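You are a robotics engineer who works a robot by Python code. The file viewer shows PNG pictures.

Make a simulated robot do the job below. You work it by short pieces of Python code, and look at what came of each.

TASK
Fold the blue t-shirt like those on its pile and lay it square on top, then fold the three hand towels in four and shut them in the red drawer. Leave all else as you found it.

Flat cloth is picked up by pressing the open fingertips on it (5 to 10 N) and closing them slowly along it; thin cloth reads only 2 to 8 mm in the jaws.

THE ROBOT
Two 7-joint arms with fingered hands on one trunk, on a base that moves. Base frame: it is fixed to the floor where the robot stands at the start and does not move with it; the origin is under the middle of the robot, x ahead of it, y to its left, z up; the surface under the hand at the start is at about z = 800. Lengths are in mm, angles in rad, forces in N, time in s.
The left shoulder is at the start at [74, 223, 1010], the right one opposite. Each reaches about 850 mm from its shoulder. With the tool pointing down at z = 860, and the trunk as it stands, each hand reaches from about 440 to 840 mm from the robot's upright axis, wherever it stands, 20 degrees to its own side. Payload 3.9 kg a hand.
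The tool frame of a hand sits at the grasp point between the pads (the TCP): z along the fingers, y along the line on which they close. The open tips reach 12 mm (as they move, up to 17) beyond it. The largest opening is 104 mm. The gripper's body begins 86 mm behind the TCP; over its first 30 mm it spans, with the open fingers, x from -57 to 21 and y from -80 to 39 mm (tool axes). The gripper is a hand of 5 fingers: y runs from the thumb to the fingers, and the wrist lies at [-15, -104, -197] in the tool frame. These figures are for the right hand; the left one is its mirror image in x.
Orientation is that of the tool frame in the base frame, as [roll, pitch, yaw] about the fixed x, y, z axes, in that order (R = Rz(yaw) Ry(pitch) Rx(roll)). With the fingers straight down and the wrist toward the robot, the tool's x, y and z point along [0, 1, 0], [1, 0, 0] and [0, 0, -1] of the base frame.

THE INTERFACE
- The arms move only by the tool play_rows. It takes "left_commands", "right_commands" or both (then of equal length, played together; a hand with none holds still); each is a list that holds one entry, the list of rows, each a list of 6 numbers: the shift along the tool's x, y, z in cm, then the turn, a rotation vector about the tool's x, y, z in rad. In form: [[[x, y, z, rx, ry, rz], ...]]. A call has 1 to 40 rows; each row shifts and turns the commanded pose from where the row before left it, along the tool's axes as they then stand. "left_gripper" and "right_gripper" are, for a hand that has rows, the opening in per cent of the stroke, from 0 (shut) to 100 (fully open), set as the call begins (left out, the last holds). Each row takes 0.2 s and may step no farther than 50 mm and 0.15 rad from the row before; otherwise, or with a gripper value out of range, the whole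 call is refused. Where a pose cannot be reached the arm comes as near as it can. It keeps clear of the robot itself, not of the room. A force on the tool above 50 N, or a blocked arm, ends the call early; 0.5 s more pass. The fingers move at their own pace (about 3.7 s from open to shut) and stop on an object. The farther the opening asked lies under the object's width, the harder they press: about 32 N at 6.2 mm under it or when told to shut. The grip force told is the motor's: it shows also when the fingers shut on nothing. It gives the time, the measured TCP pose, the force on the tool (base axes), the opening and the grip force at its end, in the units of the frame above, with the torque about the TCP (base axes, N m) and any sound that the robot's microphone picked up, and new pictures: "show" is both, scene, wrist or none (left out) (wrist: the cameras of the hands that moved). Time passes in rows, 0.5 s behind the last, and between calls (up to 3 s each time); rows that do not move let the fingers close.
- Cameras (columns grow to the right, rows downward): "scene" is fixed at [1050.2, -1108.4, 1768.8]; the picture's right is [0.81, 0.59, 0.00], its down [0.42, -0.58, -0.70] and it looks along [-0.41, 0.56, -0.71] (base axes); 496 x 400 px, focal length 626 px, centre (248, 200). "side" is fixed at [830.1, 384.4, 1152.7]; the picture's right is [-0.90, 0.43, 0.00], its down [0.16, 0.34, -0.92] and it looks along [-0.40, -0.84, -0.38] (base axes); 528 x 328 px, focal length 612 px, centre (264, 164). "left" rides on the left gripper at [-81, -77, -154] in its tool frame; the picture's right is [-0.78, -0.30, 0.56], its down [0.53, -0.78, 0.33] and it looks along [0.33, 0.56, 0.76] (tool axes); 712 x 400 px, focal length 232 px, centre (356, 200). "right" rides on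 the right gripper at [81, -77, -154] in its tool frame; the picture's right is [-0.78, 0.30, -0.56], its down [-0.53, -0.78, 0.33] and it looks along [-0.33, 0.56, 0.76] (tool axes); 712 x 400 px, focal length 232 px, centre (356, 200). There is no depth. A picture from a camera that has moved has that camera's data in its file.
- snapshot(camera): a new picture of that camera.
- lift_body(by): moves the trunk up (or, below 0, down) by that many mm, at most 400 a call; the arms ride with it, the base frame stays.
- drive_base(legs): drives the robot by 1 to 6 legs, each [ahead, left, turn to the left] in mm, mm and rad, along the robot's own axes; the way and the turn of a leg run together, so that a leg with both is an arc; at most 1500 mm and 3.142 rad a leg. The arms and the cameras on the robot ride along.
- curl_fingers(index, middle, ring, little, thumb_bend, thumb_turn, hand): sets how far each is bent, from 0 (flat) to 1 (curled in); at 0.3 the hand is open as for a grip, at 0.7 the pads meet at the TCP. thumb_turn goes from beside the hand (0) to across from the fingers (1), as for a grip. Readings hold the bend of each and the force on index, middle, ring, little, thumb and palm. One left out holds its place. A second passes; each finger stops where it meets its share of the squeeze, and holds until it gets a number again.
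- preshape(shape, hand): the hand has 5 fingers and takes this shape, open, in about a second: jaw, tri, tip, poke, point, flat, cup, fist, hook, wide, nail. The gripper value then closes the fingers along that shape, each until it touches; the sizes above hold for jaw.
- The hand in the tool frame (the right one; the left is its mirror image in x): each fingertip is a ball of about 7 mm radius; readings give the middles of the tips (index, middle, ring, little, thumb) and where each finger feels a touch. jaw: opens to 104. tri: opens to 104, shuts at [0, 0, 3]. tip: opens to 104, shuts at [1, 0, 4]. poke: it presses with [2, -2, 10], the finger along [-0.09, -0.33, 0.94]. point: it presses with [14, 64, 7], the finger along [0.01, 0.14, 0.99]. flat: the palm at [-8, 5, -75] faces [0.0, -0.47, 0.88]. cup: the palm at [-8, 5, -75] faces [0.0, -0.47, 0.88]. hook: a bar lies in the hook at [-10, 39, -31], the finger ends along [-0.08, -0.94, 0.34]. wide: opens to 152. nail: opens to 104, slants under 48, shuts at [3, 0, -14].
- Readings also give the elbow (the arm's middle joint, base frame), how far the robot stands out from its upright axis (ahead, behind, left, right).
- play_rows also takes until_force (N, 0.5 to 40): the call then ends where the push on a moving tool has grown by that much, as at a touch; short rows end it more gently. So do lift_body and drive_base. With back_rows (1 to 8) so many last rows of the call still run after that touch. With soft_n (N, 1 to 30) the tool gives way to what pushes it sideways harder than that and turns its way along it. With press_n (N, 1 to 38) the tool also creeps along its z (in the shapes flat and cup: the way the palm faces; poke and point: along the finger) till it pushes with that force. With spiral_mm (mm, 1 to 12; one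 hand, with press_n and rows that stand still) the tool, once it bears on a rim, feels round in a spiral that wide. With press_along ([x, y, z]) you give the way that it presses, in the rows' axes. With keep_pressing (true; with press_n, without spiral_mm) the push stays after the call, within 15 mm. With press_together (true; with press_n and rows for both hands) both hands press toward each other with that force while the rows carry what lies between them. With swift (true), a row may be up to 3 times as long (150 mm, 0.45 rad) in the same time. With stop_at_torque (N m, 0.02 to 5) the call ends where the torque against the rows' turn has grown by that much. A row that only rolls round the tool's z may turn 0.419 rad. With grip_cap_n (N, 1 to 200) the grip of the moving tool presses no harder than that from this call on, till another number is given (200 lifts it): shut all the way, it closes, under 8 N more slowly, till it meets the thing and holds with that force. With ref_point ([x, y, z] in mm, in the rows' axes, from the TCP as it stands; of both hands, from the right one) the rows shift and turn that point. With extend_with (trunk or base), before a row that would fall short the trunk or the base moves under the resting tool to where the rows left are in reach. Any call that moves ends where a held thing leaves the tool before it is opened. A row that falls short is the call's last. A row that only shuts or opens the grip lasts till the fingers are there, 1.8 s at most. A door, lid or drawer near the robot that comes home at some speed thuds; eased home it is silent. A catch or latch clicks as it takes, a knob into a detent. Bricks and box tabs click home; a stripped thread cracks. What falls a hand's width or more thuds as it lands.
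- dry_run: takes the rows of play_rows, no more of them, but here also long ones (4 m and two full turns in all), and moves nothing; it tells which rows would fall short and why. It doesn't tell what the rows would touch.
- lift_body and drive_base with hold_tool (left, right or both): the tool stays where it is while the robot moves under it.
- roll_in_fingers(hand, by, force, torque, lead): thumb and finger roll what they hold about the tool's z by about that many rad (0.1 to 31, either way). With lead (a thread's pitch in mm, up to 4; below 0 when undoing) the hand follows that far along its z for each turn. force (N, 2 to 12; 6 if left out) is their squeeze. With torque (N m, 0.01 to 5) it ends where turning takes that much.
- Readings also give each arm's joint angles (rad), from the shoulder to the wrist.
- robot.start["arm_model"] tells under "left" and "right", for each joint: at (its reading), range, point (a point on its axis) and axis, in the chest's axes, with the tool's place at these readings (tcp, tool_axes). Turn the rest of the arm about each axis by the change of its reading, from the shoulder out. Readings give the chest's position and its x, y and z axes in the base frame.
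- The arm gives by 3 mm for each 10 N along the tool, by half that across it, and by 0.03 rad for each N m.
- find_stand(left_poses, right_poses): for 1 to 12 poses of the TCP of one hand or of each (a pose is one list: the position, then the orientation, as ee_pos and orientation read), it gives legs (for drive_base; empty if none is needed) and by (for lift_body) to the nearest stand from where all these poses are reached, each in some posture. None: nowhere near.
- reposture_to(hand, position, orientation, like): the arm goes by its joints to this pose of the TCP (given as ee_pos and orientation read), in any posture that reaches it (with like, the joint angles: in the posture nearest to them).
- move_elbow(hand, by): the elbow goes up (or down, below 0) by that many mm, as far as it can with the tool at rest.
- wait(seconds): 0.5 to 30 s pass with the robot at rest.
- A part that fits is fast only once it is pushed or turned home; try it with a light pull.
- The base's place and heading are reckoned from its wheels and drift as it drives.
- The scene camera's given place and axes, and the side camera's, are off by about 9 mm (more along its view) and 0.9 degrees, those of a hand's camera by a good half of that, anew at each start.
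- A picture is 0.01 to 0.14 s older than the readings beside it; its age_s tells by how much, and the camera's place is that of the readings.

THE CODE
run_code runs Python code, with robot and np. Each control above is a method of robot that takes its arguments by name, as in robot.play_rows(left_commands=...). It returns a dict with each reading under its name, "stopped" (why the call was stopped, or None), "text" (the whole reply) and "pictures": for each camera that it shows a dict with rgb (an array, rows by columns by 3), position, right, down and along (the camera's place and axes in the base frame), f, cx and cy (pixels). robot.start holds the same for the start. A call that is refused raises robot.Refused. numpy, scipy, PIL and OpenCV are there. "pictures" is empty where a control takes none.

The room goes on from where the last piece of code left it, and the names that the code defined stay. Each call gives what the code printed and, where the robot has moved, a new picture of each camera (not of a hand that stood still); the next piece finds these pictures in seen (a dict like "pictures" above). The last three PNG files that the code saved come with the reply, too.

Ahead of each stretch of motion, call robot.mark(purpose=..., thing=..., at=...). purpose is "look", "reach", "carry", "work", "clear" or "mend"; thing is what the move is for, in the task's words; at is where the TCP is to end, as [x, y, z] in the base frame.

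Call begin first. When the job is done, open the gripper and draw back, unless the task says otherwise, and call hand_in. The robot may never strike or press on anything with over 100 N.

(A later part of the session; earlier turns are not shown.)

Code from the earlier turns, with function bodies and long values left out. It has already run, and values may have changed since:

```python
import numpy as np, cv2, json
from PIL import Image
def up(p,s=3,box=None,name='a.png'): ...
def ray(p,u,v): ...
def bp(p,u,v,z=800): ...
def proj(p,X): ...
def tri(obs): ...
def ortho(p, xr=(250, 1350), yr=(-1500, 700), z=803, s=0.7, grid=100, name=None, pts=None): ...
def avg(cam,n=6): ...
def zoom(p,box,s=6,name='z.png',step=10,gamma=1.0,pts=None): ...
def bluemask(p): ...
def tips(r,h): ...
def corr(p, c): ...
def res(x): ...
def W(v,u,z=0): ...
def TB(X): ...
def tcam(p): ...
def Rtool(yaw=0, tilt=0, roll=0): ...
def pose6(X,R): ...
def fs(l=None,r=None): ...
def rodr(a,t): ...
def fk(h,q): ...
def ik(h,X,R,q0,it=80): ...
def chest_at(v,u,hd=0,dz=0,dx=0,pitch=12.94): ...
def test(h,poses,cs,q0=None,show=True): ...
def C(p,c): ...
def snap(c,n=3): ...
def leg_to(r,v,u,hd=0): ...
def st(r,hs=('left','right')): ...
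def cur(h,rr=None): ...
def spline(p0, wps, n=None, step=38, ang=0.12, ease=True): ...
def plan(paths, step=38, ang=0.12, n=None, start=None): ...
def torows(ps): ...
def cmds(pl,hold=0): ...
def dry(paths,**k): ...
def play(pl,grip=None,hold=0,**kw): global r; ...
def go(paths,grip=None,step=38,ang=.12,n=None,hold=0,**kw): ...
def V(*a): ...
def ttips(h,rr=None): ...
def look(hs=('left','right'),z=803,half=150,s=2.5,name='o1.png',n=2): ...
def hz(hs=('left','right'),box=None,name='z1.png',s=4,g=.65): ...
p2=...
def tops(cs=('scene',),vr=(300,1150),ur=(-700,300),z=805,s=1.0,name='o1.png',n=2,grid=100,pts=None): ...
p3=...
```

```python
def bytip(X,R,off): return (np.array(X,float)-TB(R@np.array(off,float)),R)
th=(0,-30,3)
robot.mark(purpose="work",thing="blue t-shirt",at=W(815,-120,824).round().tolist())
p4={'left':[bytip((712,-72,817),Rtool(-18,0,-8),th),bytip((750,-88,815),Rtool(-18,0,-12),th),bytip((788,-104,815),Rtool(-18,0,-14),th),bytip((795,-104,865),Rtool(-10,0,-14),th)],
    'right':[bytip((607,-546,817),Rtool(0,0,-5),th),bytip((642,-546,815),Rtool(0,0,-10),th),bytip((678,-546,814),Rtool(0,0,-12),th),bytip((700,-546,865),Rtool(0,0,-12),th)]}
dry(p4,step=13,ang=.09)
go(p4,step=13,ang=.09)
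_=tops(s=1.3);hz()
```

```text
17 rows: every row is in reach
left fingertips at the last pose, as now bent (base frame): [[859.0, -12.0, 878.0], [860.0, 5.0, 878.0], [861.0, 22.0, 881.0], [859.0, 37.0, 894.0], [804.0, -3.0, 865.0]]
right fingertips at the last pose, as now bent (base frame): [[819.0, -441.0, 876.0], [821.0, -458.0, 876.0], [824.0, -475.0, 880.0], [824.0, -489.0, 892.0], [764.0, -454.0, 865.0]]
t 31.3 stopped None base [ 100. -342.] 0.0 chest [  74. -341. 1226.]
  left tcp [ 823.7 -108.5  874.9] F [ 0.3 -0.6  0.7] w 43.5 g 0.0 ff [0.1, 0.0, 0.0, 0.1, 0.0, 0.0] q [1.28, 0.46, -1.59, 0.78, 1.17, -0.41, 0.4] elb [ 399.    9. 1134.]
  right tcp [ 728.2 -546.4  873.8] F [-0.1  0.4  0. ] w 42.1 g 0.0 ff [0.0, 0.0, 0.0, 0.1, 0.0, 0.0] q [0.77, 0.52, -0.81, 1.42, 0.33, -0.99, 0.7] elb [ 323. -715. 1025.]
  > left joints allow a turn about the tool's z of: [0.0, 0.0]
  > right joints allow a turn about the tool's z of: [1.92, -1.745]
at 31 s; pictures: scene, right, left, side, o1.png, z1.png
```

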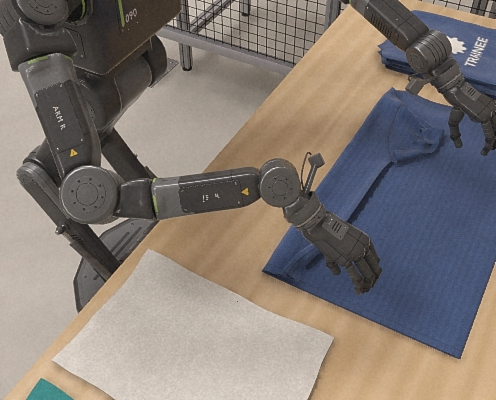

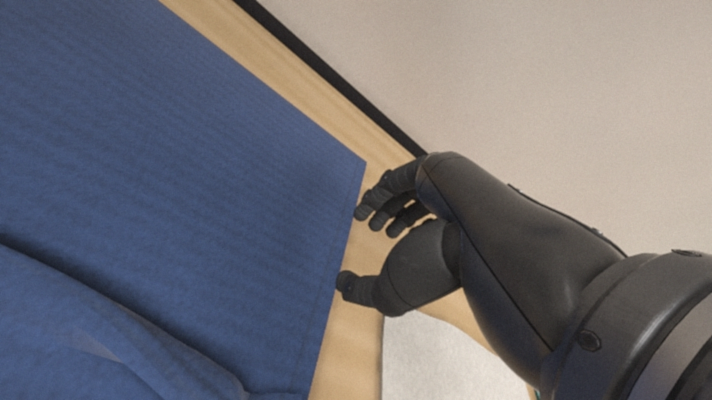

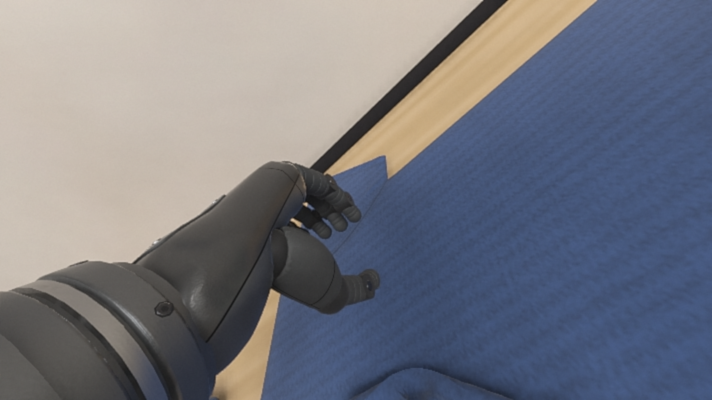

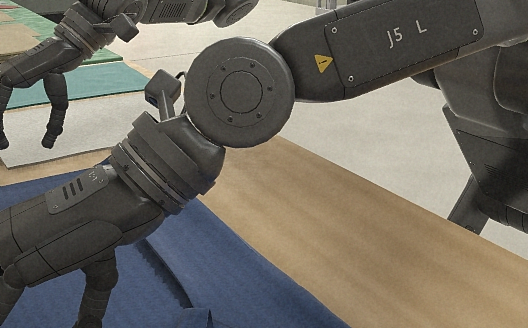

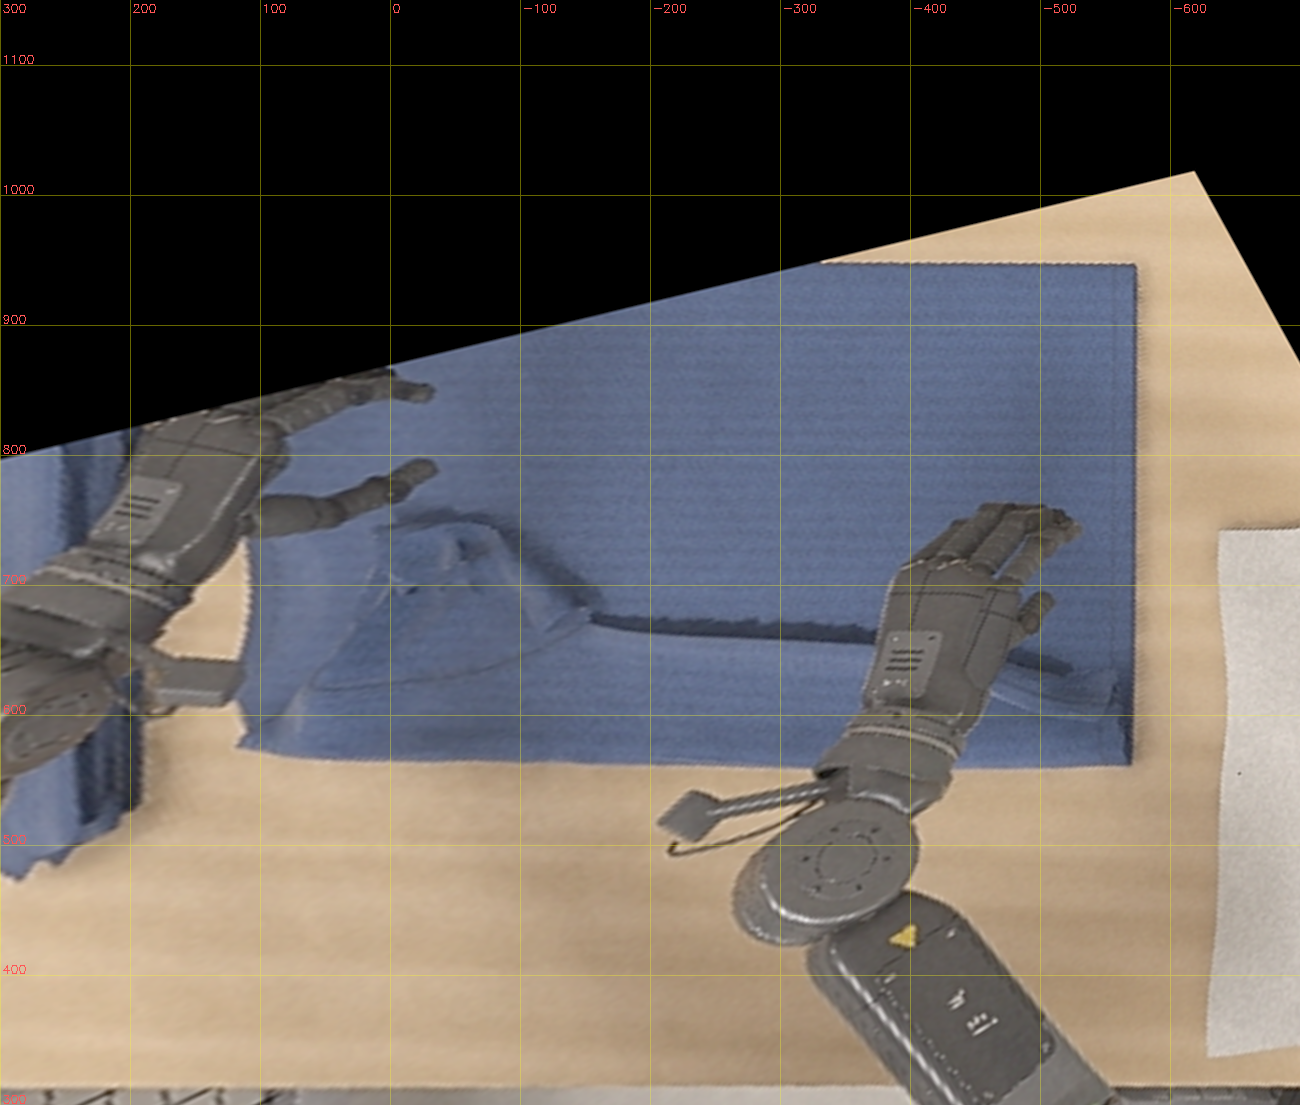

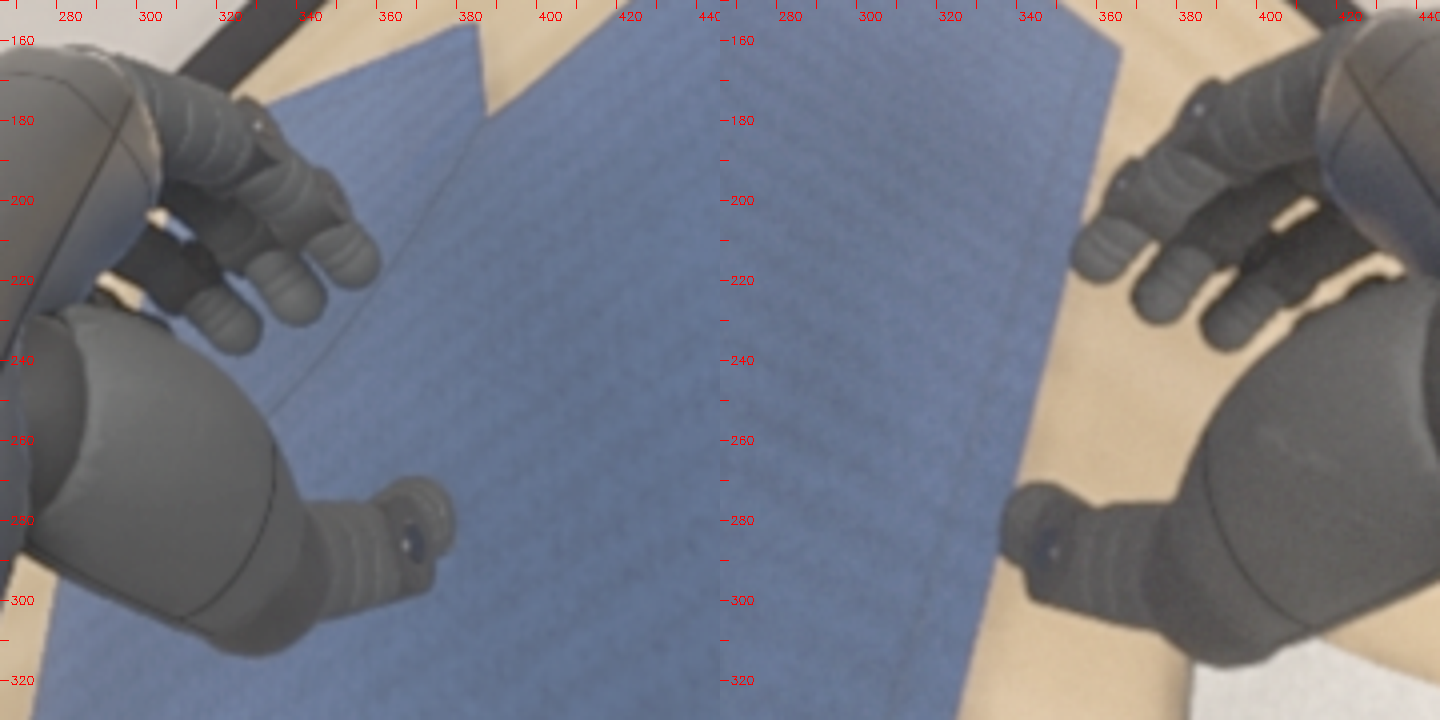

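```python
robot.mark(purpose="mend",thing="blue t-shirt",at=W(700,-85,850).round().tolist())
p5={'left':[bytip((720,-85,862),Rtool(-20,0,-14),th),bytip((668,-70,843),Rtool(-25,0,-18),th)],
    'right':[bytip((625,-543,862),Rtool(0,0,-14),th),bytip((580,-540,843),Rtool(0,0,-18),th)]}
go(p5,step=30)
L_=look(z=808,half=120,s=3)
zoom(avg('scene',3),(250,80,460,300),5,'z1.png',gamma=.6)
Image.fromarray(np.hstack([zoom(L_['left'],(290,150,530,380),3,None,gamma=.6),zoom(L_['right'],(180,150,420,380),3,None,gamma=.6)])).save('z2.png')
```

```text
t 33.6 stopped None base [ 100. -342.] 0.0 chest [  73. -341. 1225.]
  left tcp [694.  -82.6 855.3] F [ 0.1 -0.5  0.6] w 43.5 g 0.0 ff [0.0, 0.0, 0.0, 0.0, 0.1, 0.0] q [1.12, 0.9, -1.56, 1.41, 0.95, -0.24, 0.44] elb [ 305.  128. 1129.]
  right tcp [ 608.8 -538.9  854.6] F [-0.2  0.5 -0.1] w 42.1 g 0.1 ff [0.0, 0.0, 0.0, 0.0, 0.0, 0.1] q [0.42, 0.7, -0.78, 1.9, 0.02, -1.06, 0.99] elb [ 229. -763.  992.]
  > left joints allow a turn about the tool's z of: [0.0, -3.142]
  > right joints allow a turn about the tool's z of: [2.094, -4.189]
at 34 s; pictures: scene, right, left, side, o1.png, z1.png, z2.png
```

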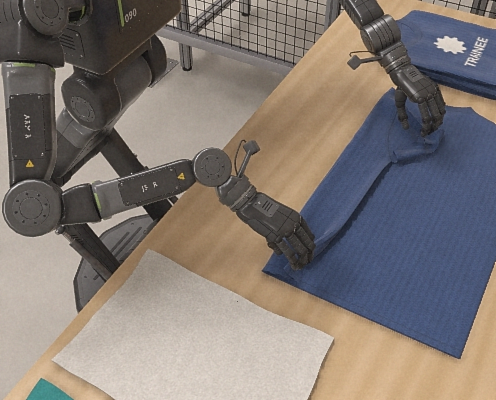

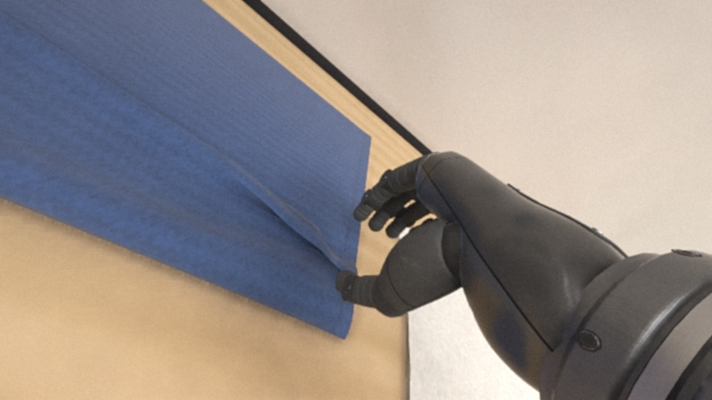

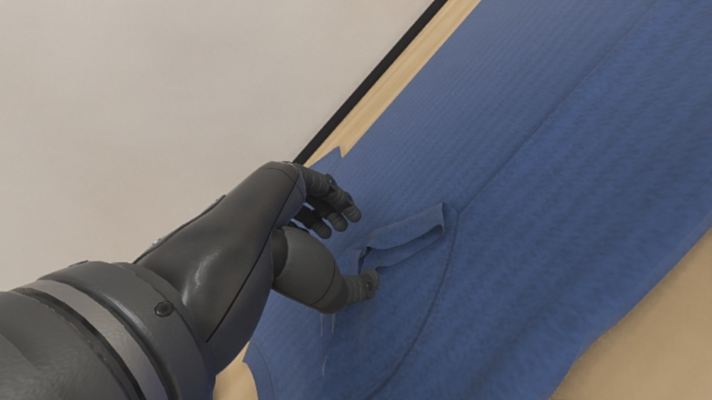

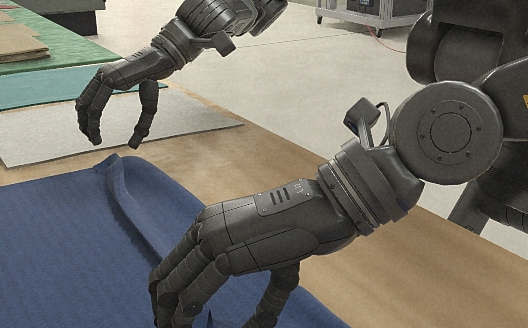

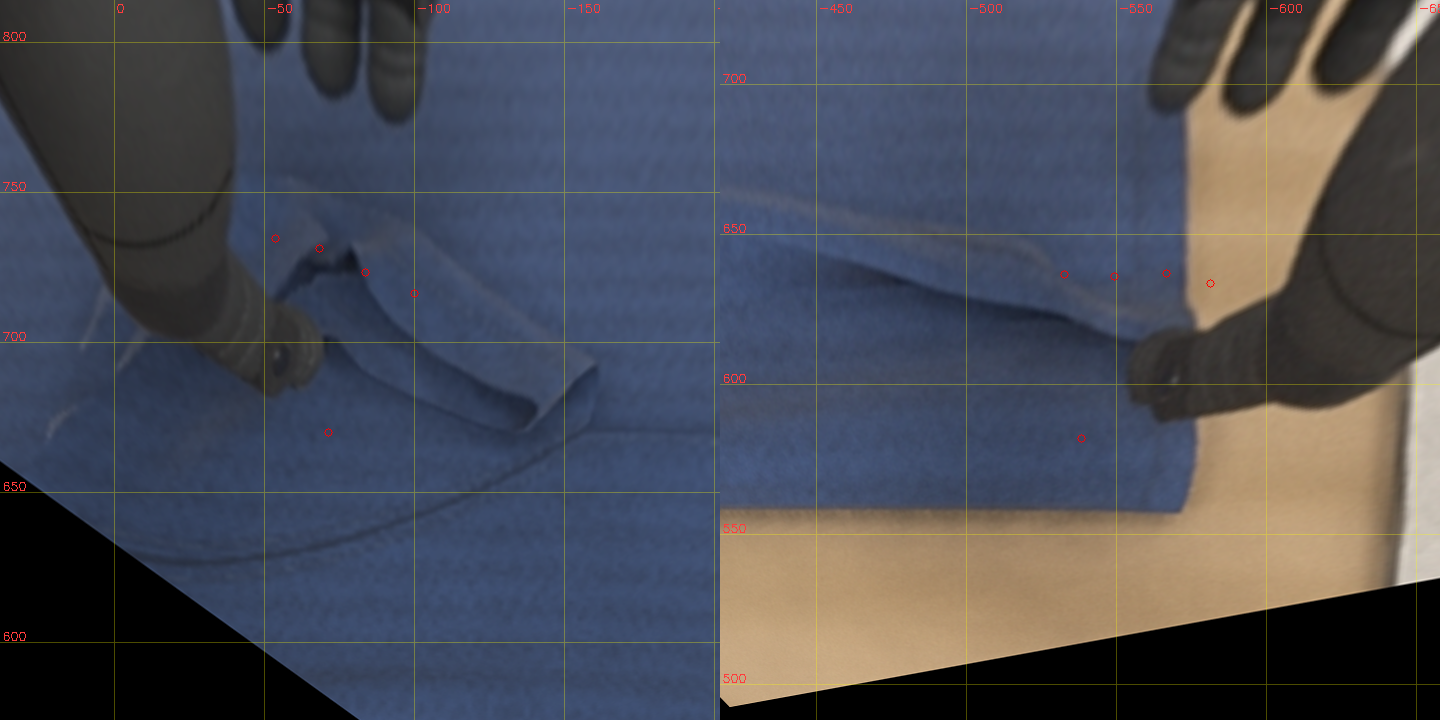

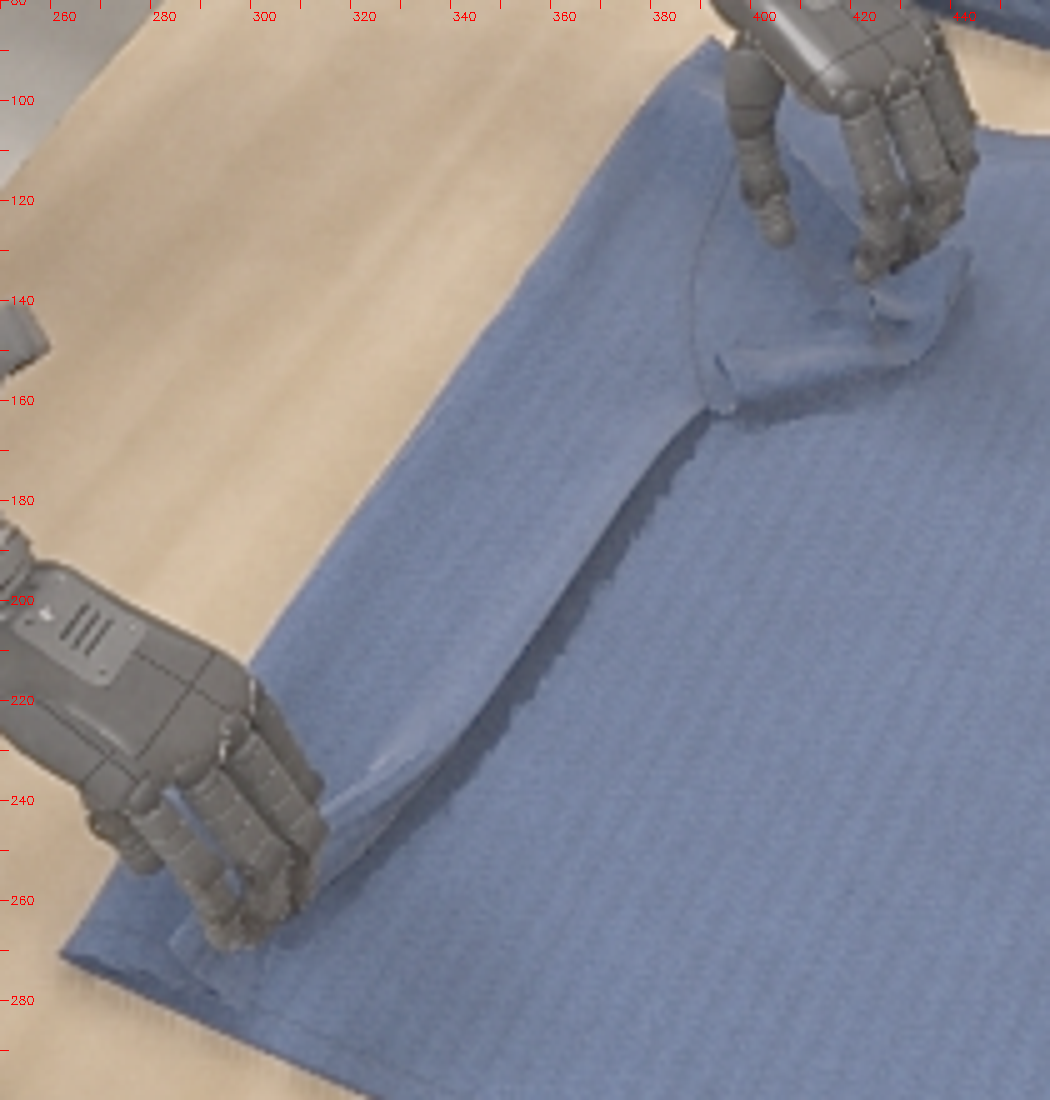

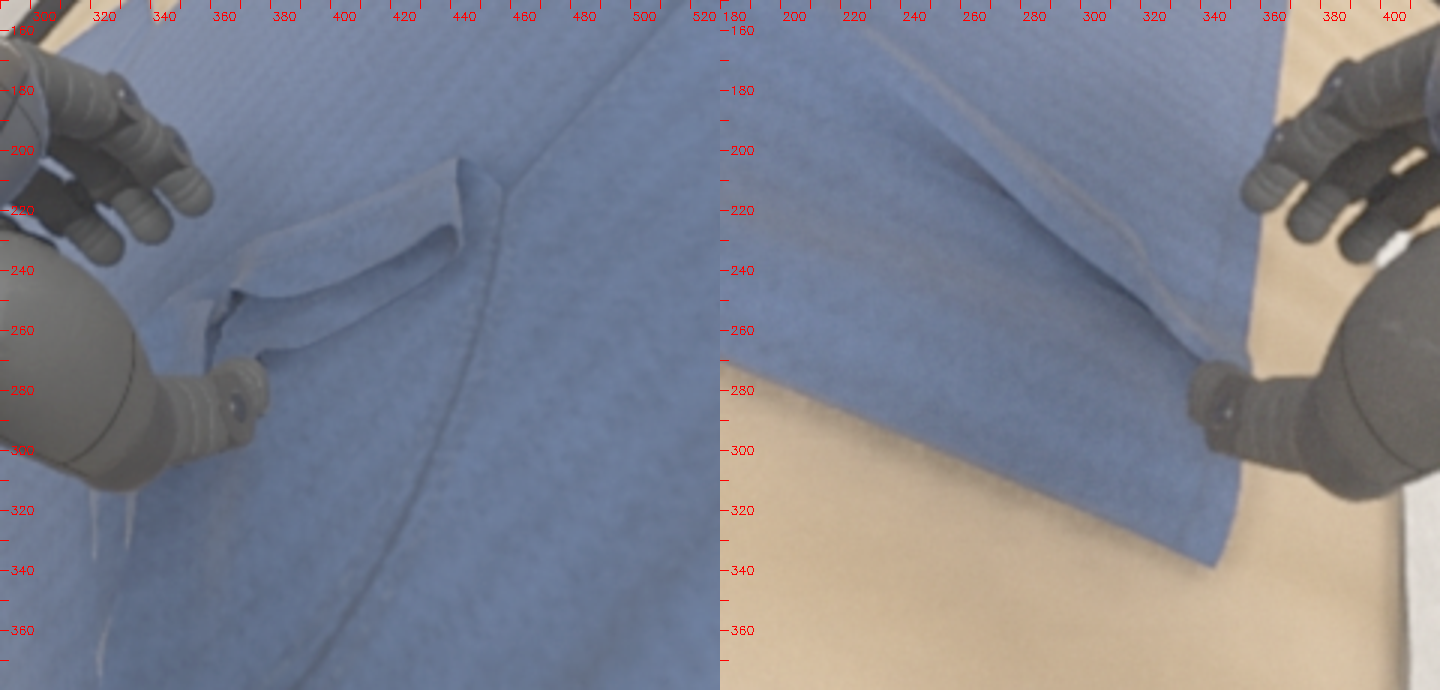

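```python
robot.mark(purpose="mend",thing="blue t-shirt",at=W(805,-125,826).round().tolist())
p6={'left':[bytip((674,-80,815),Rtool(-22,0,-20),th),bytip((705,-90,813),Rtool(-22,0,-20),th),bytip((745,-102,812),Rtool(-22,0,-20),th),bytip((785,-112,812),Rtool(-20,0,-20),th)],
    'right':[bytip((585,-538,815),Rtool(0,0,-20),th),bytip((615,-538,813),Rtool(0,0,-20),th),bytip((648,-538,812),Rtool(0,0,-20),th),bytip((680,-538,812),Rtool(0,0,-20),th)]}
go(p6,step=11,ang=.09)
_=tops(s=1.3);zoom(avg('scene',3),(250,80,496,330),5,'z1.png',gamma=.6)
```

```text
t 37.2 stopped None base [ 100. -342.] 0.0 chest [  73. -341. 1225.]
  left tcp [ 810.2 -120.5  825.4] F [ 0.  -0.7  1.1] w 42.8 g 0.0 ff [0.0, 0.1, 0.1, 0.1, 0.0, 0.0] q [1.4, 0.35, -2.39, 0.71, 1.27, 0.15, 0.85] elb [ 415.  -18. 1155.]
  right tcp [ 706.5 -538.2  826.1] F [-0.   0.4  1. ] w 42.1 g 0.0 ff [0.0, 0.1, 0.1, 0.0, 0.0, 0.0] q [0.6, 0.53, -0.82, 1.47, 0.04, -0.81, 0.92] elb [ 285. -718.  993.]
  > left joints allow a turn about the tool's z of: [0.0, 0.0]
  > right joints allow a turn about the tool's z of: [2.443, -0.698]
at 37 s; pictures: scene, right, left, side, o1.png, z1.png
```

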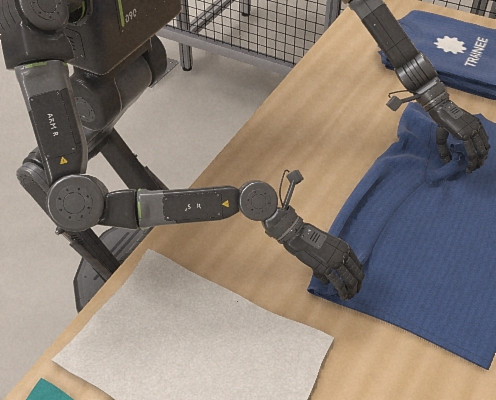

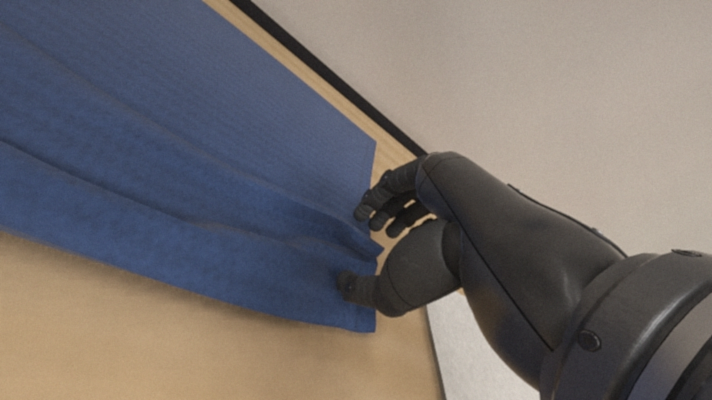

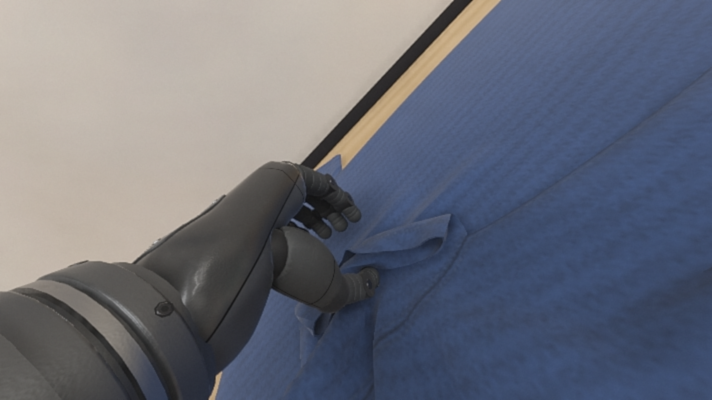

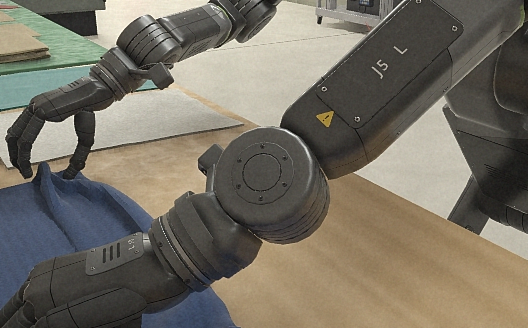

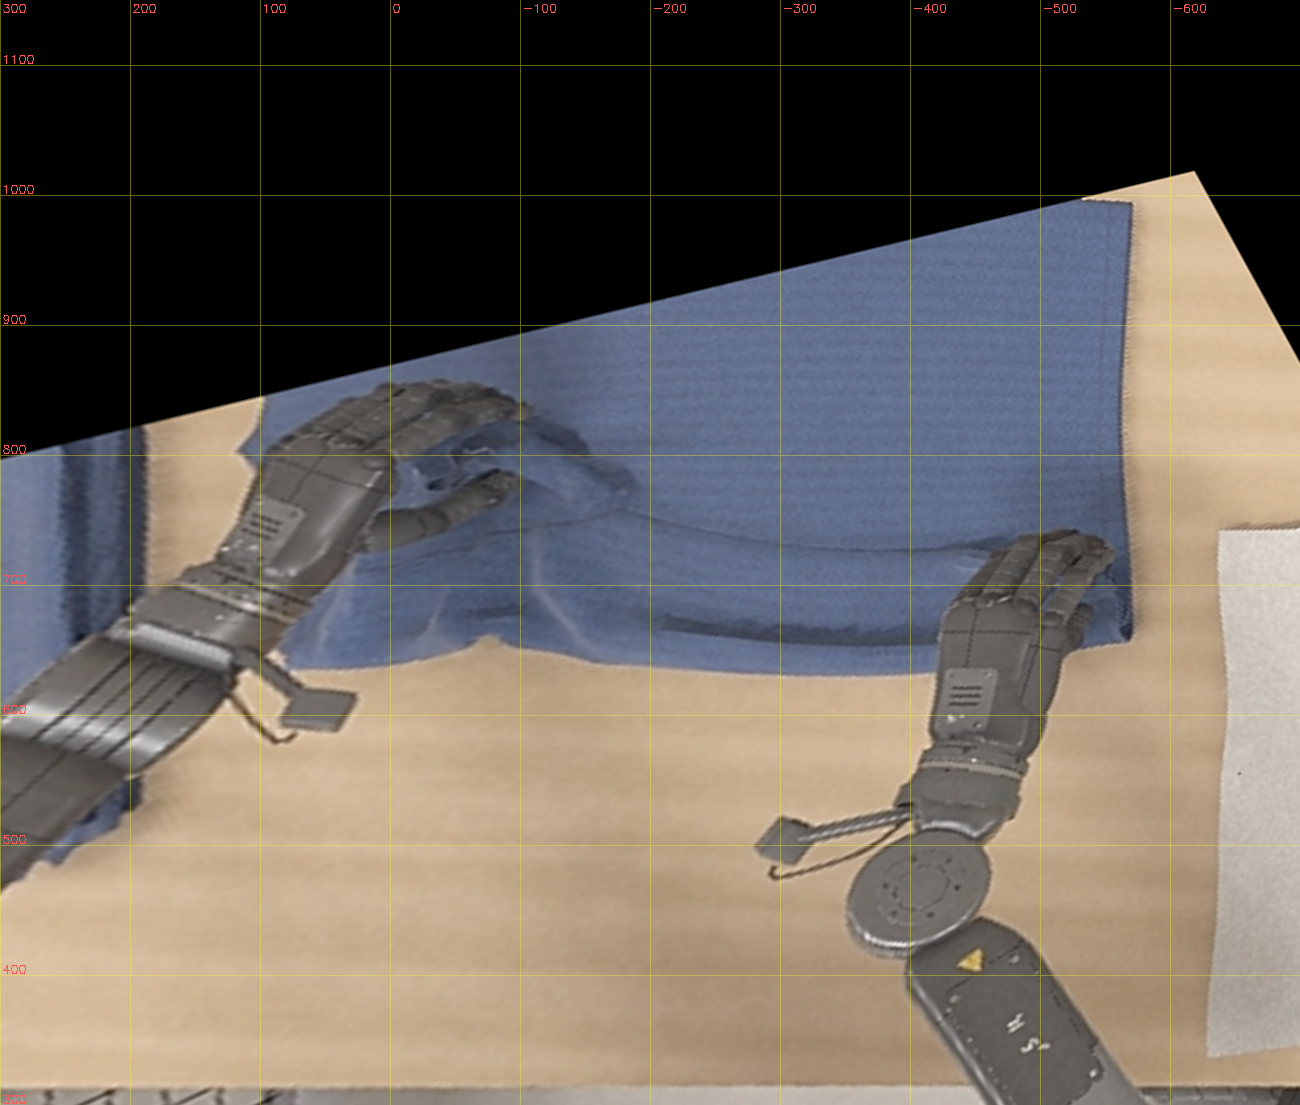

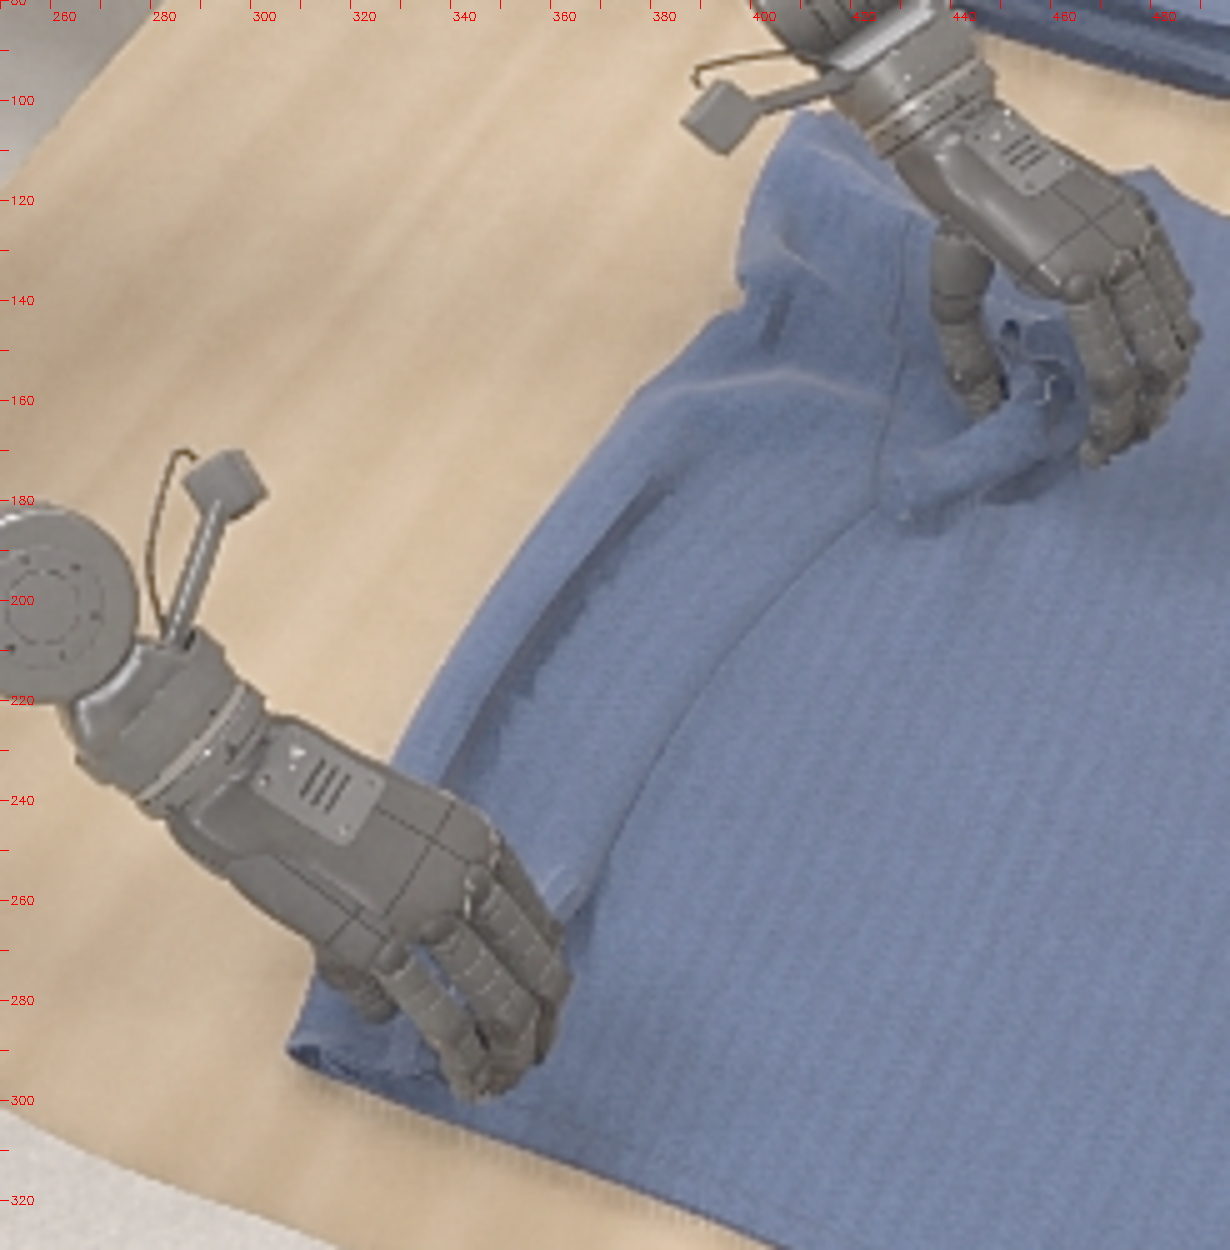

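```python
robot.mark(purpose="mend",thing="blue t-shirt",at=W(700,-90,826).round().tolist())
p7={'left':[bytip((745,-101,811),Rtool(-22,0,-20),th),bytip((705,-88,811),Rtool(-22,0,-20),th),bytip((668,-76,811),Rtool(-22,0,-20),th)],
    'right':[bytip((645,-538,811),Rtool(0,0,-20),th),bytip((610,-538,811),Rtool(0,0,-20),th),bytip((572,-538,811),Rtool(0,0,-20),th)]}
go(p7,step=13,ang=.09)
_=tops(s=1.3);zoom(avg('scene',3),(250,80,496,330),5,'z1.png',gamma=.6)
```

```text
t 39.9 stopped None base [ 100. -342.] 0.0 chest [  72. -341. 1226.]
  left tcp [692.6 -85.7 824.4] F [ 1.2 -1.9  2.2] w 43.0 g 0.0 ff [0.0, 0.0, 0.0, 0.0, 0.0, 0.1] q [0.9, 0.85, -1.32, 1.37, 0.69, -0.26, 0.56] elb [ 292.  116. 1085.]
  right tcp [ 599.  -537.6  825. ] F [1.  1.  3.1] w 42.8 g 0.1 ff [0.0, 0.1, 0.1, 0.0, 0.1, 0.0] q [0.34, 0.68, -0.78, 1.87, -0.11, -0.96, 1.04] elb [ 210. -758.  981.]
  > left joints allow a turn about the tool's z of: [0.0, -3.142]
  > right joints allow a turn about the tool's z of: [2.443, -1.047]
at 40 s; pictures: scene, right, left, side, o1.png, z1.png
```

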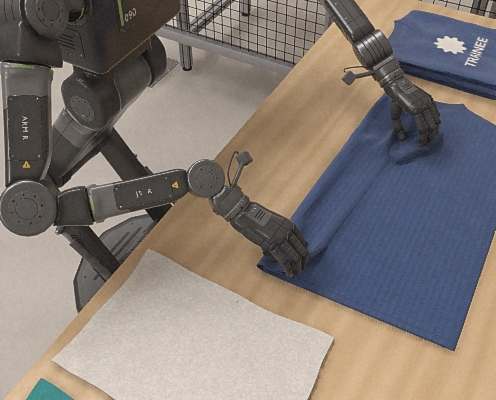

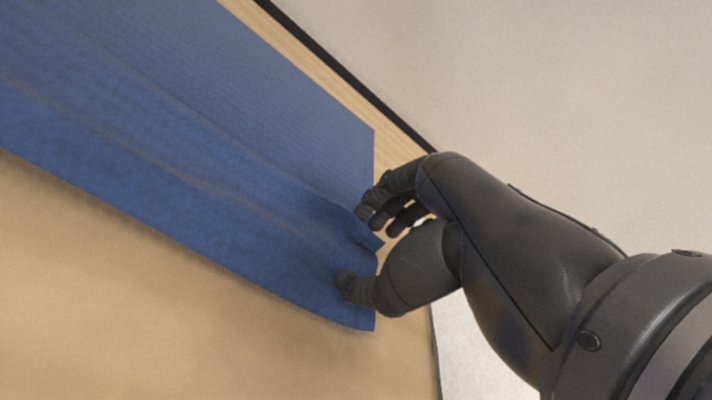

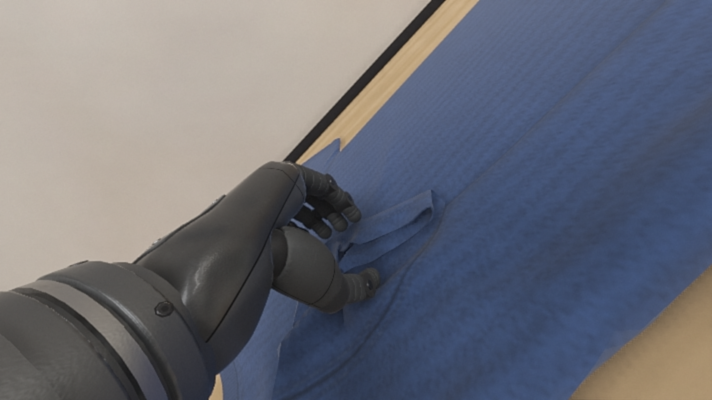

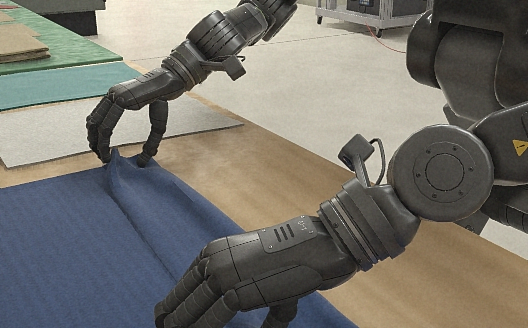

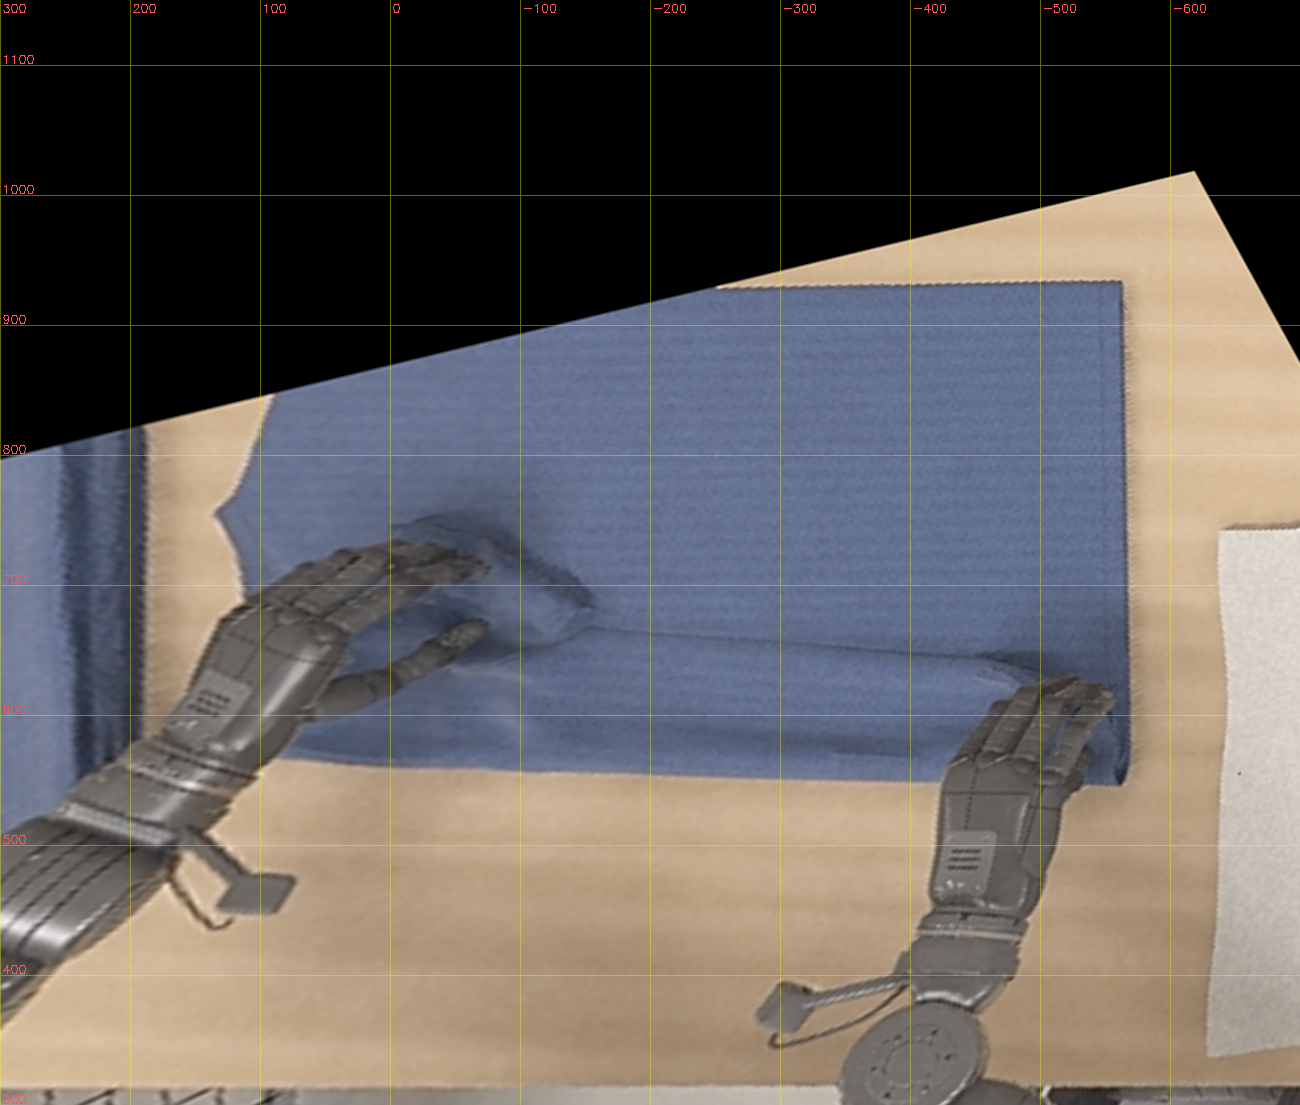

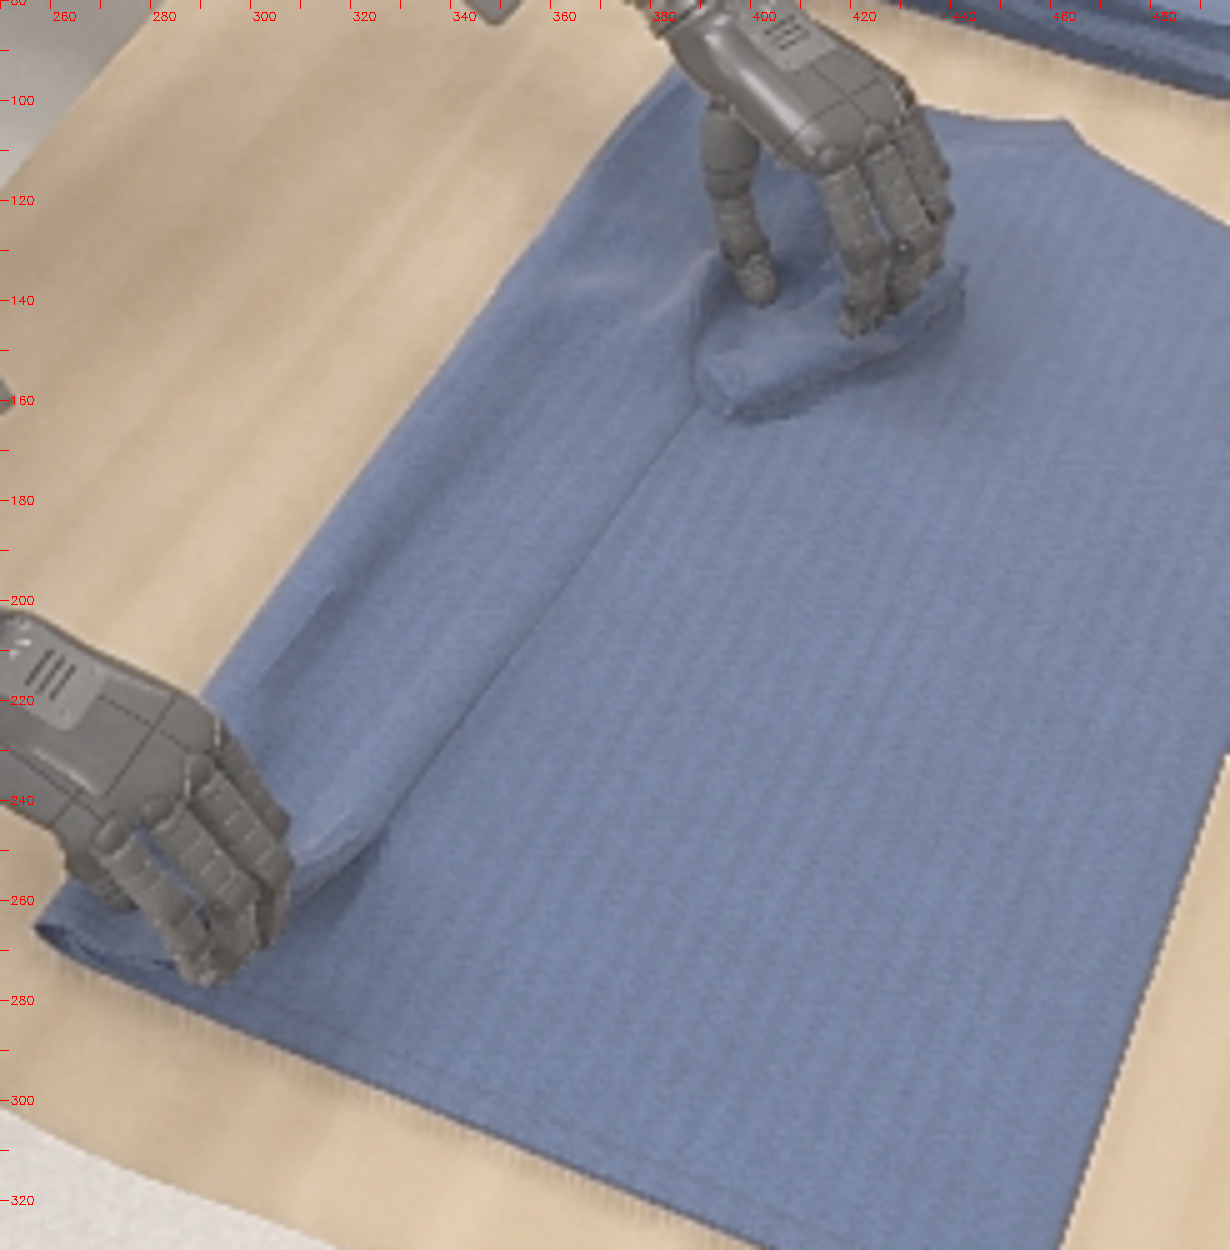

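```python
robot.mark(purpose="mend",thing="blue t-shirt",at=W(805,-120,835).round().tolist())
p8={'left':[bytip((670,-77,820),Rtool(-22,0,-20),th),bytip((705,-88,819),Rtool(-22,0,-22),th),bytip((745,-100,818),Rtool(-22,0,-22),th),bytip((785,-108,818),Rtool(-20,0,-22),th)],
    'right':[bytip((574,-536,821),Rtool(0,0,-20),th),bytip((605,-536,819),Rtool(0,0,-22),th),bytip((640,-536,818),Rtool(0,0,-22),th),bytip((672,-536,818),Rtool(0,0,-22),th)]}
go(p8,step=11,ang=.09)
_=tops(s=1.3);zoom(avg('scene',3),(250,80,496,330),5,'z1.png',gamma=.6)
```

```text
t 44.1 stopped None base [ 100. -342.] 0.0 chest [  73. -341. 1225.]
  left tcp [ 810.  -118.   829.9] F [ 0.5 -1.   0.7] w 43.2 g 0.0 ff [0.1, 0.0, 0.0, 0.0, 0.0, 0.0] q [1.38, 0.39, -2.28, 0.73, 1.26, 0.15, 0.76] elb [ 410.   -5. 1151.]
  right tcp [ 699.4 -536.4  830.6] F [-0.1 -0.1  0.5] w 41.9 g 0.0 ff [0.0, 0.0, 0.0, 0.0, 0.0, 0.0] q [0.56, 0.54, -0.81, 1.52, -0.02, -0.82, 0.95] elb [ 276. -720.  987.]
  > left joints allow a turn about the tool's z of: [0.349, 0.0]
  > right joints allow a turn about the tool's z of: [2.793, -0.698]
at 44 s; pictures: scene, right, left, side, o1.png, z1.png
```

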